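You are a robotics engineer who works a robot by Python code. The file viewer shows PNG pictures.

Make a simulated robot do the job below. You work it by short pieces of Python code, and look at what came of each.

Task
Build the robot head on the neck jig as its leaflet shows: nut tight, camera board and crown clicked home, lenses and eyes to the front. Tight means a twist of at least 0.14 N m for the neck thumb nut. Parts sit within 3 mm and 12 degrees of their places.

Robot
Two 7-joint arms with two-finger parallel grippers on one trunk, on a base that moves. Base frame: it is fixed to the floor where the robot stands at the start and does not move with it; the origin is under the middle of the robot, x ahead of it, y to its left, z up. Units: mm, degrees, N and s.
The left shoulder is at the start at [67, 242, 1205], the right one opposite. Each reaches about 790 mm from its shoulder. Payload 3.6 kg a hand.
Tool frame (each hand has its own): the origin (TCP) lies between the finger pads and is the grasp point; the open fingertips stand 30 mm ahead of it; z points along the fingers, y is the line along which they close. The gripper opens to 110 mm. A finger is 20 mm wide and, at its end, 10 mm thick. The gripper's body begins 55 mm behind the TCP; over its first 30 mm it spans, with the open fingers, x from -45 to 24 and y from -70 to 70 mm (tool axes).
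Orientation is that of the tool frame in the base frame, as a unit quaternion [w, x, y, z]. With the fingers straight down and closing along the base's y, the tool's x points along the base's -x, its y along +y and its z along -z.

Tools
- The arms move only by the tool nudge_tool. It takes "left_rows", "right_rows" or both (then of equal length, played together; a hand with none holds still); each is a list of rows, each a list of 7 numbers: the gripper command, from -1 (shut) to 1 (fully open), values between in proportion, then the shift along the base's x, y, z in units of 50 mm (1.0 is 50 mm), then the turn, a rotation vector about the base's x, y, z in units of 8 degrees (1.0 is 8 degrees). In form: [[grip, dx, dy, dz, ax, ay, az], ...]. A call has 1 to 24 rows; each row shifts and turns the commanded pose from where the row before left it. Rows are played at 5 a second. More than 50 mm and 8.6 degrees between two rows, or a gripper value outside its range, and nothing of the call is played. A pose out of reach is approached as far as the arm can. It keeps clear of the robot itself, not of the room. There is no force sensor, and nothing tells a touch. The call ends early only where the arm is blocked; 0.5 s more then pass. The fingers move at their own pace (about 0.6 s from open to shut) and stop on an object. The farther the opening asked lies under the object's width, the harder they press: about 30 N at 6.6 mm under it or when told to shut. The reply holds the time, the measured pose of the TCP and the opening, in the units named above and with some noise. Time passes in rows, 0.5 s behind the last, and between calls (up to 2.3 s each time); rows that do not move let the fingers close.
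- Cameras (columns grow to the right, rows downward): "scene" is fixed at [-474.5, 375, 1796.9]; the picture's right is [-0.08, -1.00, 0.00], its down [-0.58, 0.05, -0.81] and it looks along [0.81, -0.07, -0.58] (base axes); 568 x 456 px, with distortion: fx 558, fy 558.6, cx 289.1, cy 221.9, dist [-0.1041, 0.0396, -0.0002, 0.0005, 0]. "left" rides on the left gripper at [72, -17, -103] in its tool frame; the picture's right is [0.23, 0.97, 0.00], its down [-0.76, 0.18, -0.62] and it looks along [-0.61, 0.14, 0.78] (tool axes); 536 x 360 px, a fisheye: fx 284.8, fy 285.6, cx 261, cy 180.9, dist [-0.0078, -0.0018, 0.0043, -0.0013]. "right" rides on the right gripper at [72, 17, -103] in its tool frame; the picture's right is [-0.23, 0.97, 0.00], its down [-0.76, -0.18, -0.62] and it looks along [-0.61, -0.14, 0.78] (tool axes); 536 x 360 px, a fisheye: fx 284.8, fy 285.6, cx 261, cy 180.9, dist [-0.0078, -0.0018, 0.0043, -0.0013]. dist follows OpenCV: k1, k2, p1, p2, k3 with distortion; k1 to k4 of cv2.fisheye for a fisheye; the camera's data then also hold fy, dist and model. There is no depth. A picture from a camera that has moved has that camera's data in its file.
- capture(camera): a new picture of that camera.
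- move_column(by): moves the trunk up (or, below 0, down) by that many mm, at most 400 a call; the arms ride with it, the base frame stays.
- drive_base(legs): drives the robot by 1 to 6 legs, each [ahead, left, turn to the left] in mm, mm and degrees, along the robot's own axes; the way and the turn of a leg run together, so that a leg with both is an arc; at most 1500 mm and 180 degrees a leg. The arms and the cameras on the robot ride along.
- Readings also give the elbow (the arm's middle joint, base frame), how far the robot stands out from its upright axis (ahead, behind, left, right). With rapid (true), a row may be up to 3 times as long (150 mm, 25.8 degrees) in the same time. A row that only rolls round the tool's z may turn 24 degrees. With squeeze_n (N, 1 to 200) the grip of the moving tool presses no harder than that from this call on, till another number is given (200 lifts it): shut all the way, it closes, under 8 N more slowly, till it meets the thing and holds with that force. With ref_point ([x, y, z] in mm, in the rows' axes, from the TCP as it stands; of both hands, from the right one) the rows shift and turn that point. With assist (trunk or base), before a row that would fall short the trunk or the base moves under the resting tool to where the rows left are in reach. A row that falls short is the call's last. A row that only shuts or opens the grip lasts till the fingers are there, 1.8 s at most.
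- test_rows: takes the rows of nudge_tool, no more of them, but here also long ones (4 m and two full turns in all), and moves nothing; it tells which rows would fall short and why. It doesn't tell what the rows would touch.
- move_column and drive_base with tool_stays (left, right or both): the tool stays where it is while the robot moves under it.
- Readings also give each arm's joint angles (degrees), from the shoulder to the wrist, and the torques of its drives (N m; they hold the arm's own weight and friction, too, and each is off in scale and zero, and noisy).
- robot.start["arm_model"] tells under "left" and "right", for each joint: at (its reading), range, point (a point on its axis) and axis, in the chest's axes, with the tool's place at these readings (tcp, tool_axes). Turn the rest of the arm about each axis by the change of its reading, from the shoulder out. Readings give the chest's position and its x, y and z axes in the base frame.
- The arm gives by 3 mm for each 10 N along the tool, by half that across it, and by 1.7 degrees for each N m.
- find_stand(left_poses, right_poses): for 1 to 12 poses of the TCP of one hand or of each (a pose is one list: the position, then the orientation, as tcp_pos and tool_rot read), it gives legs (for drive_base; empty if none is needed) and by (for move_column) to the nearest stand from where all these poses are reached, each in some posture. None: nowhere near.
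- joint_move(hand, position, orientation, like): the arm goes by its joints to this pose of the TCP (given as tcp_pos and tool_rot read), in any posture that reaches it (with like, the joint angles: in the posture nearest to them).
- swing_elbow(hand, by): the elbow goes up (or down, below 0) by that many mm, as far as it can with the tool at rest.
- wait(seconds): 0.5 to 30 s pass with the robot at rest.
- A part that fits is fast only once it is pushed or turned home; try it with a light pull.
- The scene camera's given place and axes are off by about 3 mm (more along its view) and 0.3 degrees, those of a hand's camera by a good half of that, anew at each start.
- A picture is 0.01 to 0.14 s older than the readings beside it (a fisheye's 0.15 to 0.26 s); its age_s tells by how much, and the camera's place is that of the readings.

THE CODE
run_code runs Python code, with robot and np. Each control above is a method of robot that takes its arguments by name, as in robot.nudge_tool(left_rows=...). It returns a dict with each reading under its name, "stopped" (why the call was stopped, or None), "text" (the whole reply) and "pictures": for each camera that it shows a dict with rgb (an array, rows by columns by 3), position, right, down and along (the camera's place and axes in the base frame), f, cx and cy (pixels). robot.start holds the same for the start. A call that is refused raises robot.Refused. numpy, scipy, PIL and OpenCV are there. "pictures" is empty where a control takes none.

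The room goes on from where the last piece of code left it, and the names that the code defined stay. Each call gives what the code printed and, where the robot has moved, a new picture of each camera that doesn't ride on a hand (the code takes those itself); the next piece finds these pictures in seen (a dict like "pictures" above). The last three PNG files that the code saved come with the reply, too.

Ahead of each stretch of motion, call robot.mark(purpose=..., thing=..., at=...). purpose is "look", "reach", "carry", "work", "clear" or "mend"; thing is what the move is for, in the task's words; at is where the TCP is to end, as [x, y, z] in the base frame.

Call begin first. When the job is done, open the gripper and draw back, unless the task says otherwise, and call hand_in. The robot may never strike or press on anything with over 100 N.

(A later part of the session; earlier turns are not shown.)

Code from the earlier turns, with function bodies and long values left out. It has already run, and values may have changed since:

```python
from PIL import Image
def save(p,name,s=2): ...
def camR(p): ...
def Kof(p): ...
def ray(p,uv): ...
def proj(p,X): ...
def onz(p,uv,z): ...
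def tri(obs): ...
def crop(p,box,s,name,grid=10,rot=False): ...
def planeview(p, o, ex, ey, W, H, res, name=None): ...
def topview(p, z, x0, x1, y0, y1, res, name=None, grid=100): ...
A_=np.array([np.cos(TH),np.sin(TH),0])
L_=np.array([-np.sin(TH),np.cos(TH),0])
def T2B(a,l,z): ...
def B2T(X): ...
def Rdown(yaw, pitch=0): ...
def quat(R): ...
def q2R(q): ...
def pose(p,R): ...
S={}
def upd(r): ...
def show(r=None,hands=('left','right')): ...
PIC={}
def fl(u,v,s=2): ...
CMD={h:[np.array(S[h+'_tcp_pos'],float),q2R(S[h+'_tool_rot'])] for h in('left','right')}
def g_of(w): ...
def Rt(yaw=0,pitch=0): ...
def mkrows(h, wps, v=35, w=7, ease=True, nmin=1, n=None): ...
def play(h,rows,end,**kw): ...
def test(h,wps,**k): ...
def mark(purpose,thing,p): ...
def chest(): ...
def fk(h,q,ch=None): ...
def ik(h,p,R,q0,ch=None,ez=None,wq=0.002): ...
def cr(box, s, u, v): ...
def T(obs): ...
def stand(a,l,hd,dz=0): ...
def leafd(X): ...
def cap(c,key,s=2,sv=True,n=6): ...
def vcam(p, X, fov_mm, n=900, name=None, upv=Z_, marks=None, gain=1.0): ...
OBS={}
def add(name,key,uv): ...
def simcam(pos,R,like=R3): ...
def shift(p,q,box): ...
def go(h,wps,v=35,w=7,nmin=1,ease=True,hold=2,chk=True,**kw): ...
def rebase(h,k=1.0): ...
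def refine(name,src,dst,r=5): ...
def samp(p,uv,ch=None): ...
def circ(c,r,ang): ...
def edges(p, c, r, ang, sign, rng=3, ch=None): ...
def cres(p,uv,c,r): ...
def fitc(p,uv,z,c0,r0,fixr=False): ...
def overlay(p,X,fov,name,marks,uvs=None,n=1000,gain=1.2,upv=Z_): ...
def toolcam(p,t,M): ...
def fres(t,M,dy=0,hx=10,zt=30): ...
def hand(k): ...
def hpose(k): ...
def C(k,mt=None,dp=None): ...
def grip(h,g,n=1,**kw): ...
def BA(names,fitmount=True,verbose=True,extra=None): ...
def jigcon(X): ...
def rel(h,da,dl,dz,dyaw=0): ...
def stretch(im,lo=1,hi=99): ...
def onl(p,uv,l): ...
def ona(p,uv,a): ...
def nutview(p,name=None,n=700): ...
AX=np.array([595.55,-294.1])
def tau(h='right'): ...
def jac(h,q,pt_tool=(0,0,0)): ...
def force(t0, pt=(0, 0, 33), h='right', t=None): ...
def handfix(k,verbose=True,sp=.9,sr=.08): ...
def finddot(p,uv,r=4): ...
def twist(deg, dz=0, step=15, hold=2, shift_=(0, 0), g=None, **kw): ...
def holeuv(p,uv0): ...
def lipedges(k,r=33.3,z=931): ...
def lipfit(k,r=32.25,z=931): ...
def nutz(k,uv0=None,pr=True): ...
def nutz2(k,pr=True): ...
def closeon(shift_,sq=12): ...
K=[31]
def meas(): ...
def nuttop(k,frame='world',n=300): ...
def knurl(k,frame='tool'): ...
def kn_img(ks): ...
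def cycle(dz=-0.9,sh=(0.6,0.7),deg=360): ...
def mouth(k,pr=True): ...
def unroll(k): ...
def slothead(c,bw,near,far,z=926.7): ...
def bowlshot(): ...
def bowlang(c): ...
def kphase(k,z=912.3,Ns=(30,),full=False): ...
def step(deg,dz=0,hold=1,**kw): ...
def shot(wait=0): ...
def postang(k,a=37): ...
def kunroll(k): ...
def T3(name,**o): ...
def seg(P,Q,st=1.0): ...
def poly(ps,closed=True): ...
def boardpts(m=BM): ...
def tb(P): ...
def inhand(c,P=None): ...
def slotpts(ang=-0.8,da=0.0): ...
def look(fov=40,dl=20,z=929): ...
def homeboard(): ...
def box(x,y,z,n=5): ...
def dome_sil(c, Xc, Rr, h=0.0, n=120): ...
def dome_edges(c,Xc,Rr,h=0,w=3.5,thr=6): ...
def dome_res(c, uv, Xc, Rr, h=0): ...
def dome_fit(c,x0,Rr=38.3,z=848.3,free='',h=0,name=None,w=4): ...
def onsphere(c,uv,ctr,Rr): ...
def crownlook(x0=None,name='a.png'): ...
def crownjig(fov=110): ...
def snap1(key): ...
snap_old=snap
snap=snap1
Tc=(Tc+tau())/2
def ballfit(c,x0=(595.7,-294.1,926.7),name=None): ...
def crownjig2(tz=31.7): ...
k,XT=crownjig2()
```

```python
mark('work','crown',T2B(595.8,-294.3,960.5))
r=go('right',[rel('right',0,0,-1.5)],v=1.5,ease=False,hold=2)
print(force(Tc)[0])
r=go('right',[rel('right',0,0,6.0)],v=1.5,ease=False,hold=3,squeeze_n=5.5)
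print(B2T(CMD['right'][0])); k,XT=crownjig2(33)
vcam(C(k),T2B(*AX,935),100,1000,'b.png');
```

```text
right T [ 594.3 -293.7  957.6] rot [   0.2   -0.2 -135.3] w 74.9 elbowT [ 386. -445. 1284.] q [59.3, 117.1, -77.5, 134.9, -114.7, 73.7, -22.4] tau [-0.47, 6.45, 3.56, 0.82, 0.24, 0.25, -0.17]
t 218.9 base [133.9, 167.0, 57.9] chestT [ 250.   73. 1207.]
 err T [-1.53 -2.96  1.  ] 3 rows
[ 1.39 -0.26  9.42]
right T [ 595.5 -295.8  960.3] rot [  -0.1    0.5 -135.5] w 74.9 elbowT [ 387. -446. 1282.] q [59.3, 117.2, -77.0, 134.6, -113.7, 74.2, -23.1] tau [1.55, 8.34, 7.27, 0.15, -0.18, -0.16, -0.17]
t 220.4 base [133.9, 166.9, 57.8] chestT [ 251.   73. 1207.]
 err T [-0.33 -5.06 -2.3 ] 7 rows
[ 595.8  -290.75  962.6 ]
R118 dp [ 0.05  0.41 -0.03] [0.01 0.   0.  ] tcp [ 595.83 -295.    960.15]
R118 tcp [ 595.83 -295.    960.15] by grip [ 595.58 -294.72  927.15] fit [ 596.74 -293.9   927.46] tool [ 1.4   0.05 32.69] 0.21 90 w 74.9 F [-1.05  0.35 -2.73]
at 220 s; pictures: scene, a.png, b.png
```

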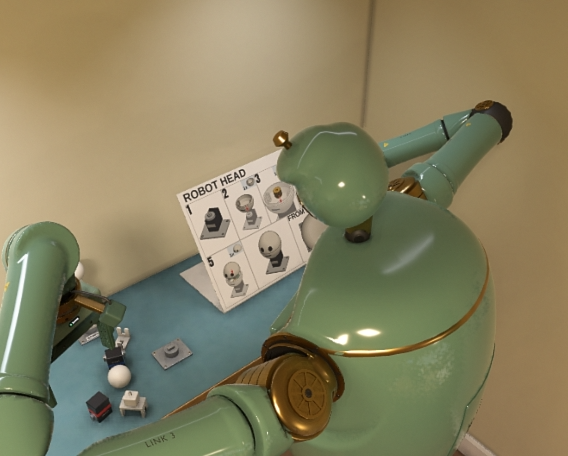

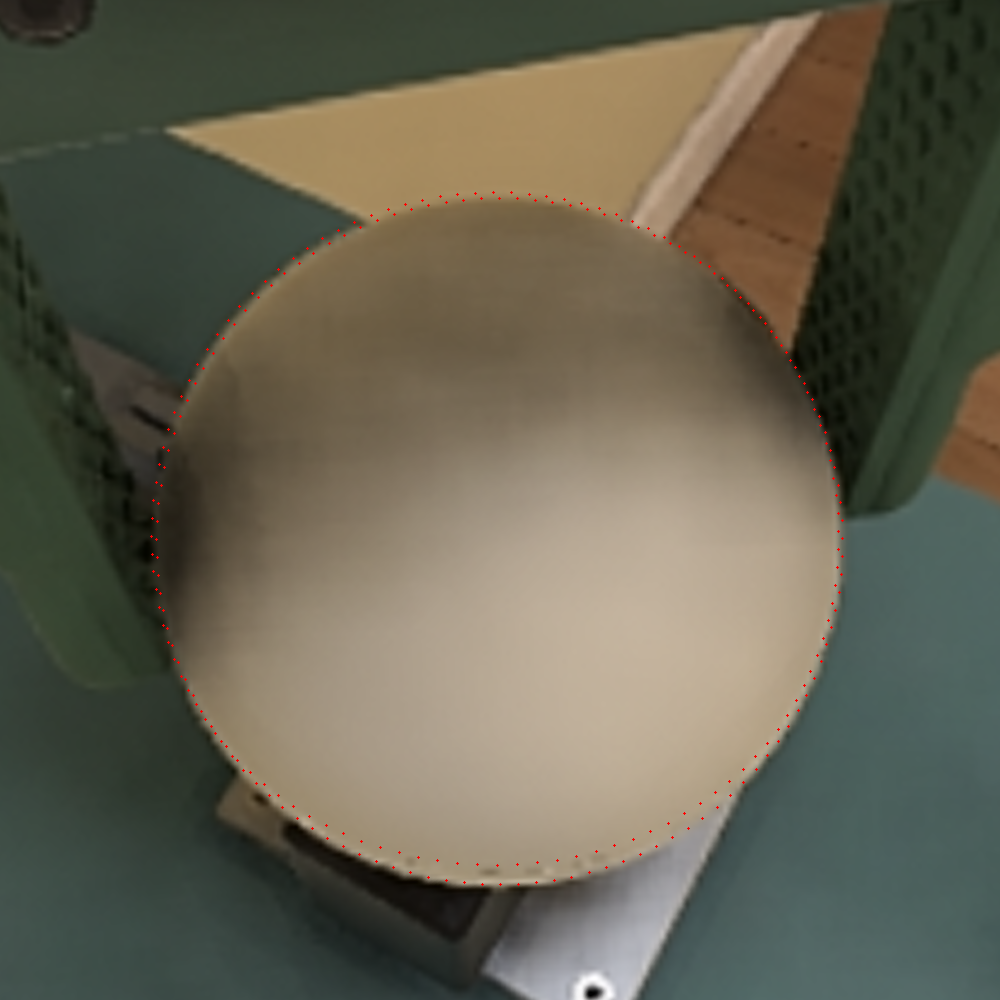

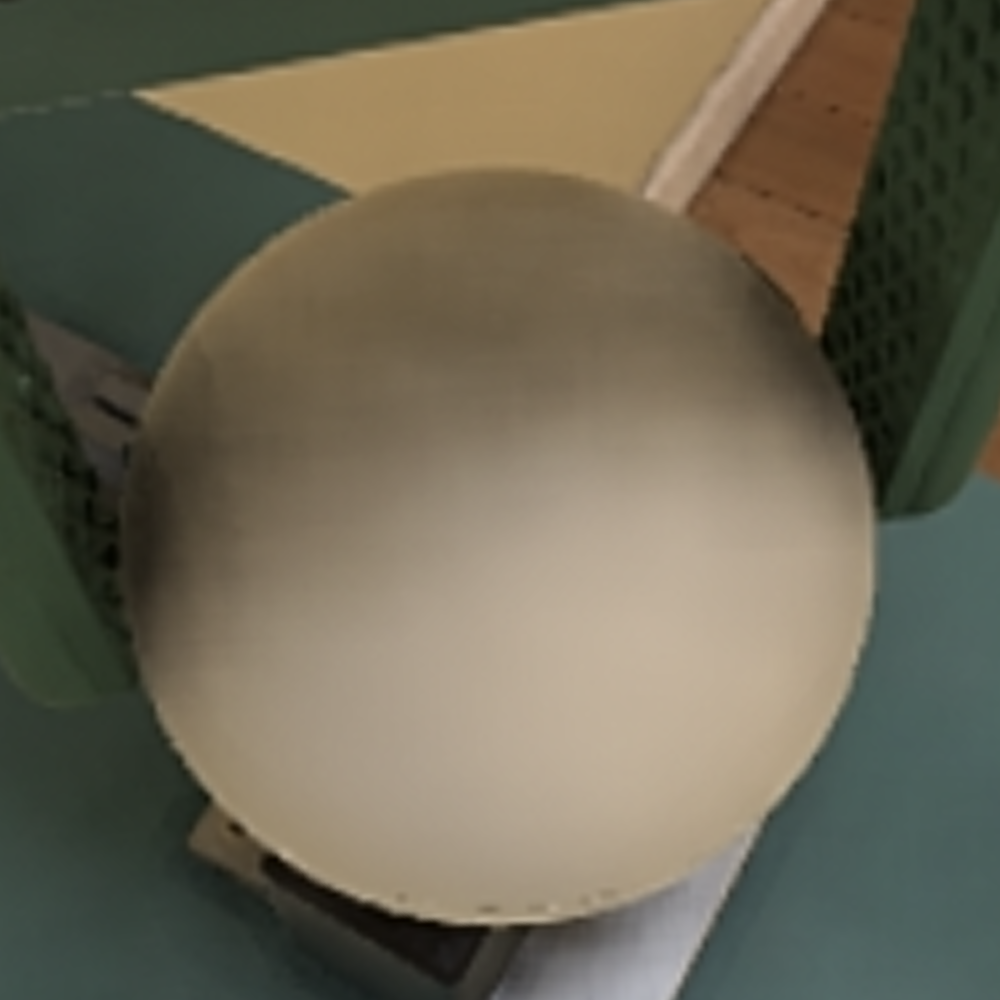

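```python
mark('clear','crown',T2B(572,-318,1085))
grip('right',g_of(96),1,squeeze_n=200)
r=go('right',[rel('right',0,-1,45)+(1.0,),(T2B(572,-318,1085),Rt(-135.3),1.0)],v=28,hold=3)
K[0]+=1; k='R%d'%K[0]; c=snap_old(k); print(k,B2T(c['tcp']),[n for n in OBS if k in OBS[n]])
def eyes(ang=180):
    out=[]
    for s in (-1,1):
        az=np.radians(ang+s*21.8); n=np.array([np.cos(az)*.95,np.sin(az)*.95,.313]); e1=np.cross(n,[0,0,1]); e1/=np.linalg.norm(e1); e2=np.cross(n,e1); t=np.radians(np.arange(0,360,15))
        out.append(np.array([595.7,-294.1,926.7])+38*n+6.5*(np.cos(t)[:,None]*e1+np.sin(t)[:,None]*e2))
    return tb(np.vstack(out))
overlay(c,T2B(*AX,930),110,'a.png',[ballfit(c),eyes()],gain=1.0); vcam(c,T2B(*AX,930),110,1000,'b.png')
im=Image.fromarray(PIC[k]['rgb'][::-1,::-1]); im.resize((1072,720),Image.LANCZOS).save('c.png')
```

```text
right T [ 595.3 -294.6  959.8] rot [   0.1   -0.2 -135.5] w 95.8 elbowT [ 384. -446. 1283.] q [59.2, 117.3, -76.9, 135.0, -114.3, 74.2, -22.6] tau [1.07, 8.33, 5.95, 0.51, 0.03, -0.07, -0.07]
t 221.0 base [133.9, 167.0, 57.9] chestT [ 251.   73. 1207.]
right T [ 568.8 -321.6 1083.5] rot [   0.1   -0.2 -135.5] w 108.0 elbowT [ 305. -430. 1327.] q [64.0, 133.9, -59.7, 135.3, -98.4, 92.5, -44.6] tau [-1.83, 6.03, 5.96, -1.88, -0.03, -0.05, -0.02]
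t 222.9 base [133.9, 167.0, 57.8] chestT [ 249.   73. 1207.]
 err T [-3.24 -3.56 -1.5 ] 9 rows
R119 [ 568.44 -321.87 1083.48] []
at 223 s; pictures: scene, a.png, b.png, c.png
```

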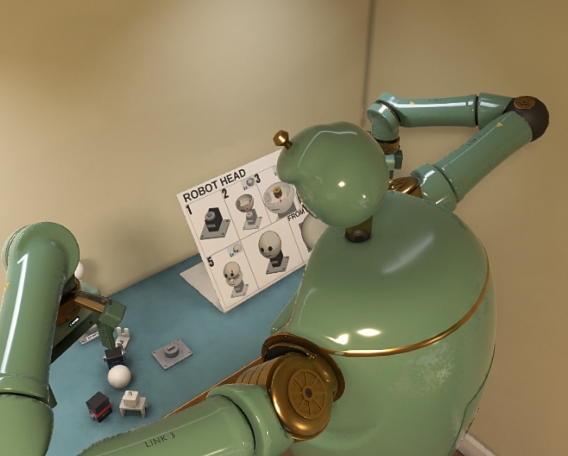

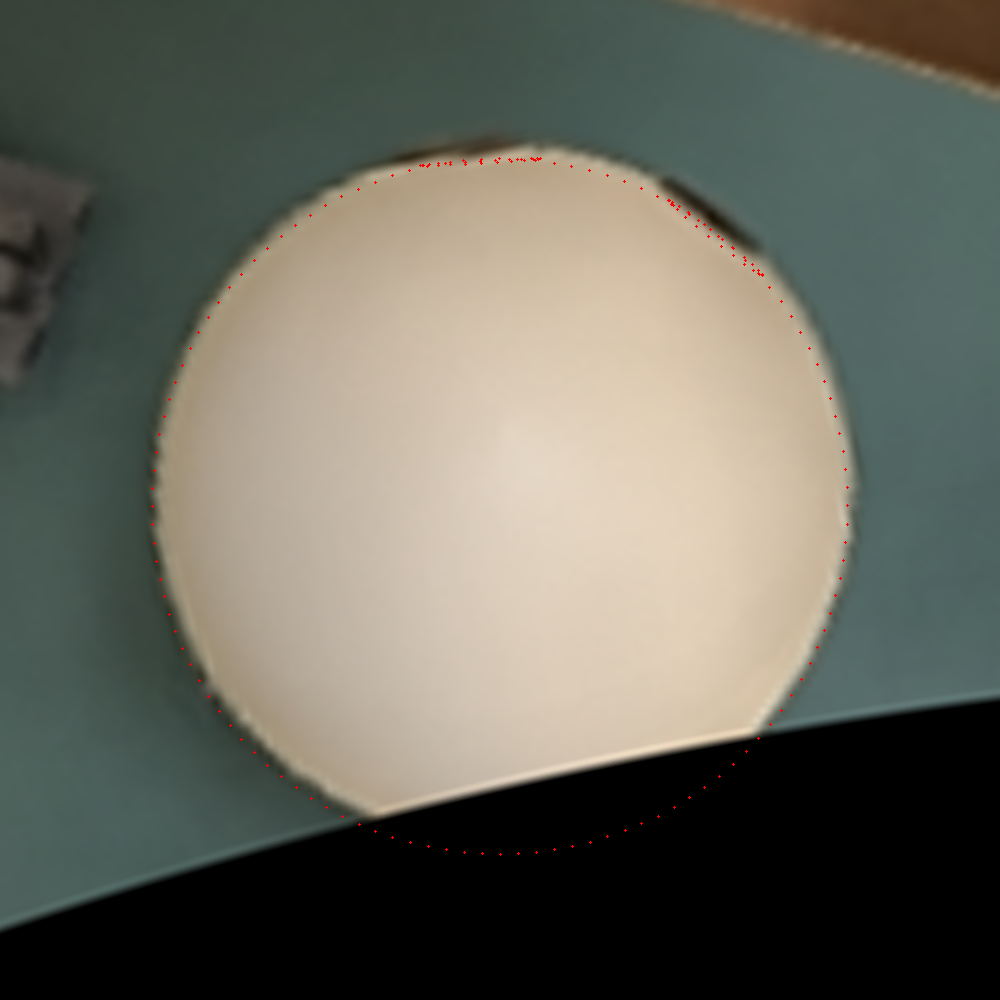

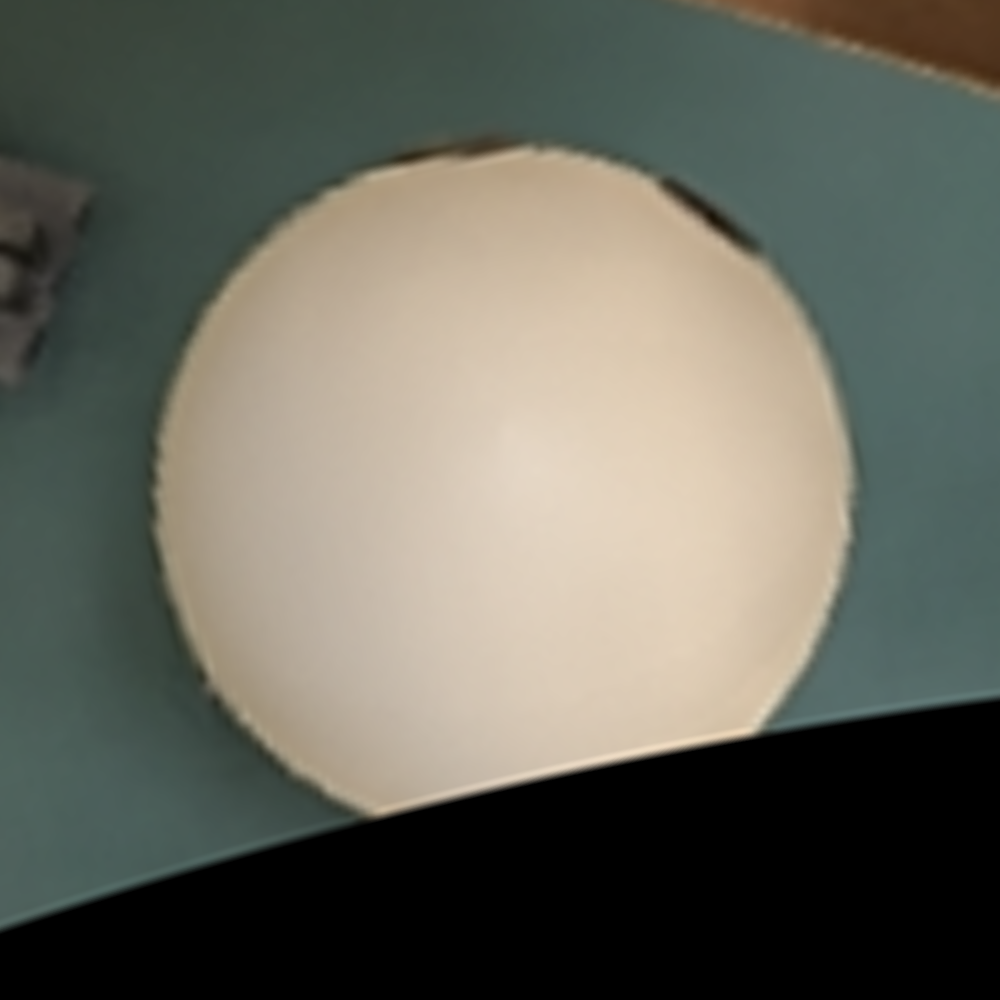

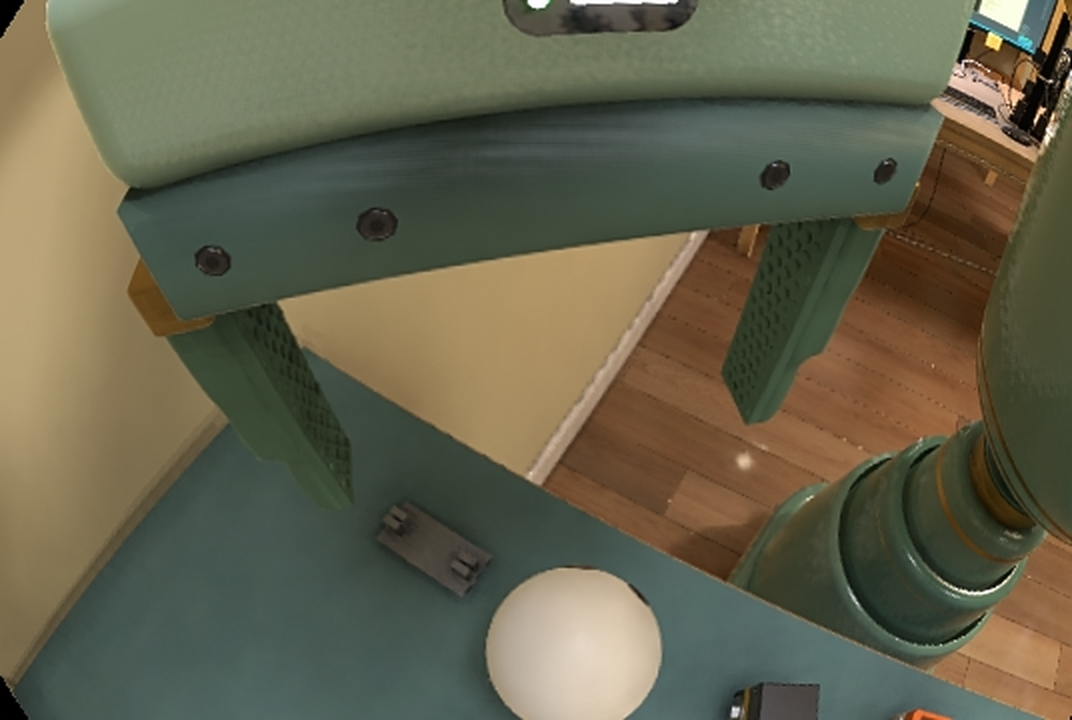

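```python
c=C('R119'); bkF,fwF,_=vcam(c,T2B(*AX,930),110,1000)
ctr=B2T(onz(c,bkF(504,491),926.7))[0]
az=[]
for uv in ((455,153),(712,214)):
    E=B2T(onz(c,bkF(*uv),938.7))[0]-ctr; az.append(np.degrees(np.arctan2(E[1],E[0]))%360)
print('centre',ctr,'eye azimuths',az,'mean',np.mean(az))
cap('scene','S3',n=8,sv=False)
a=PIC['S0']['rgb'][150:456,0:330]; b=PIC['S3']['rgb'][150:456,0:330]
Image.fromarray(np.hstack([a,b])).resize((1650,765),Image.LANCZOS).save('a.png')
pv=lambda k: planeview(C(k),T2B(640,-40,885),-L_,-A_,220,130,0.35)
Image.fromarray(np.vstack([pv('R71'),pv('R114')])).save('b.png')
```

```text
centre [ 593.95 -294.16  926.7 ] eye azimuths [np.float64(207.04740524975898), np.float64(160.08972883726332)] mean 183.56856704351117
at 223 s; pictures: a.png, b.png
```

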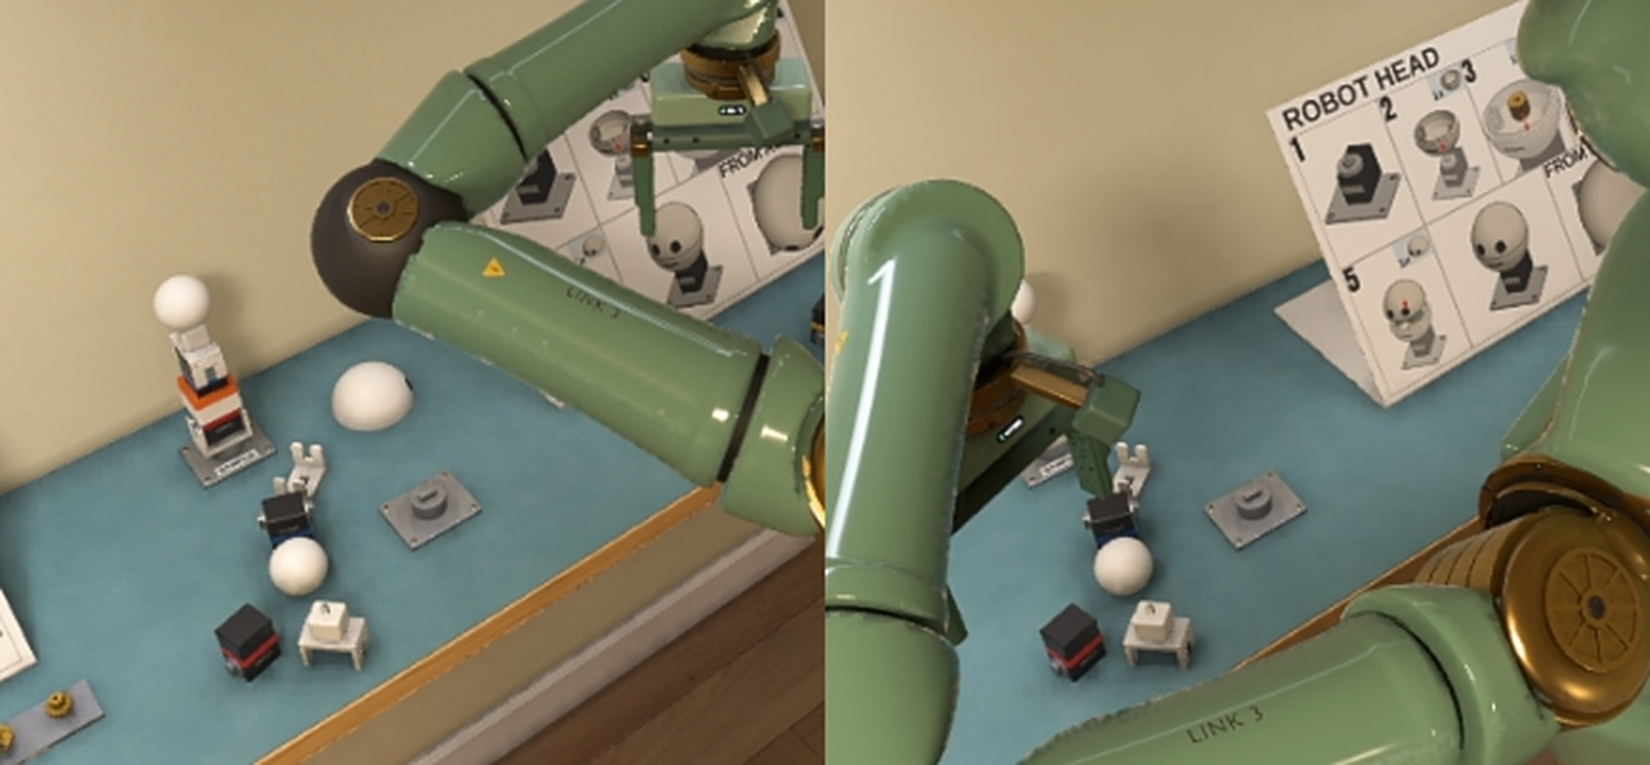

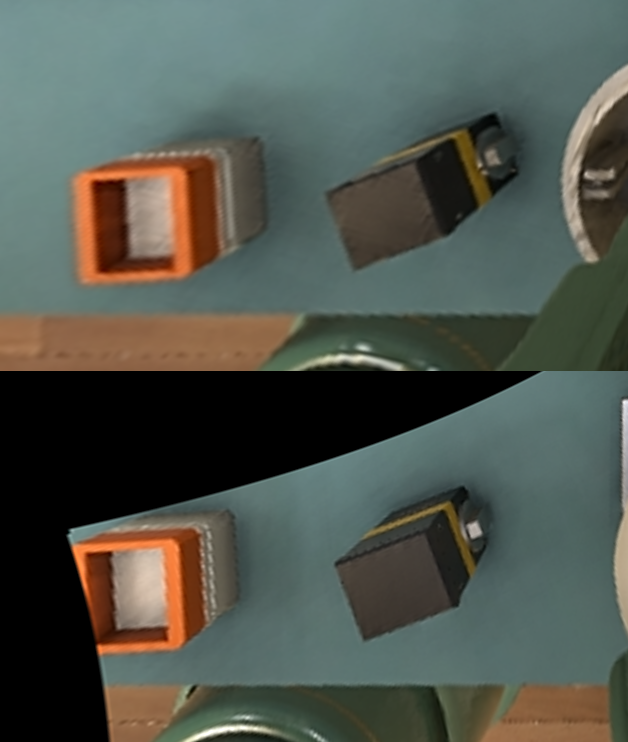

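Request:
hand_in()

```text
Handed in.
```

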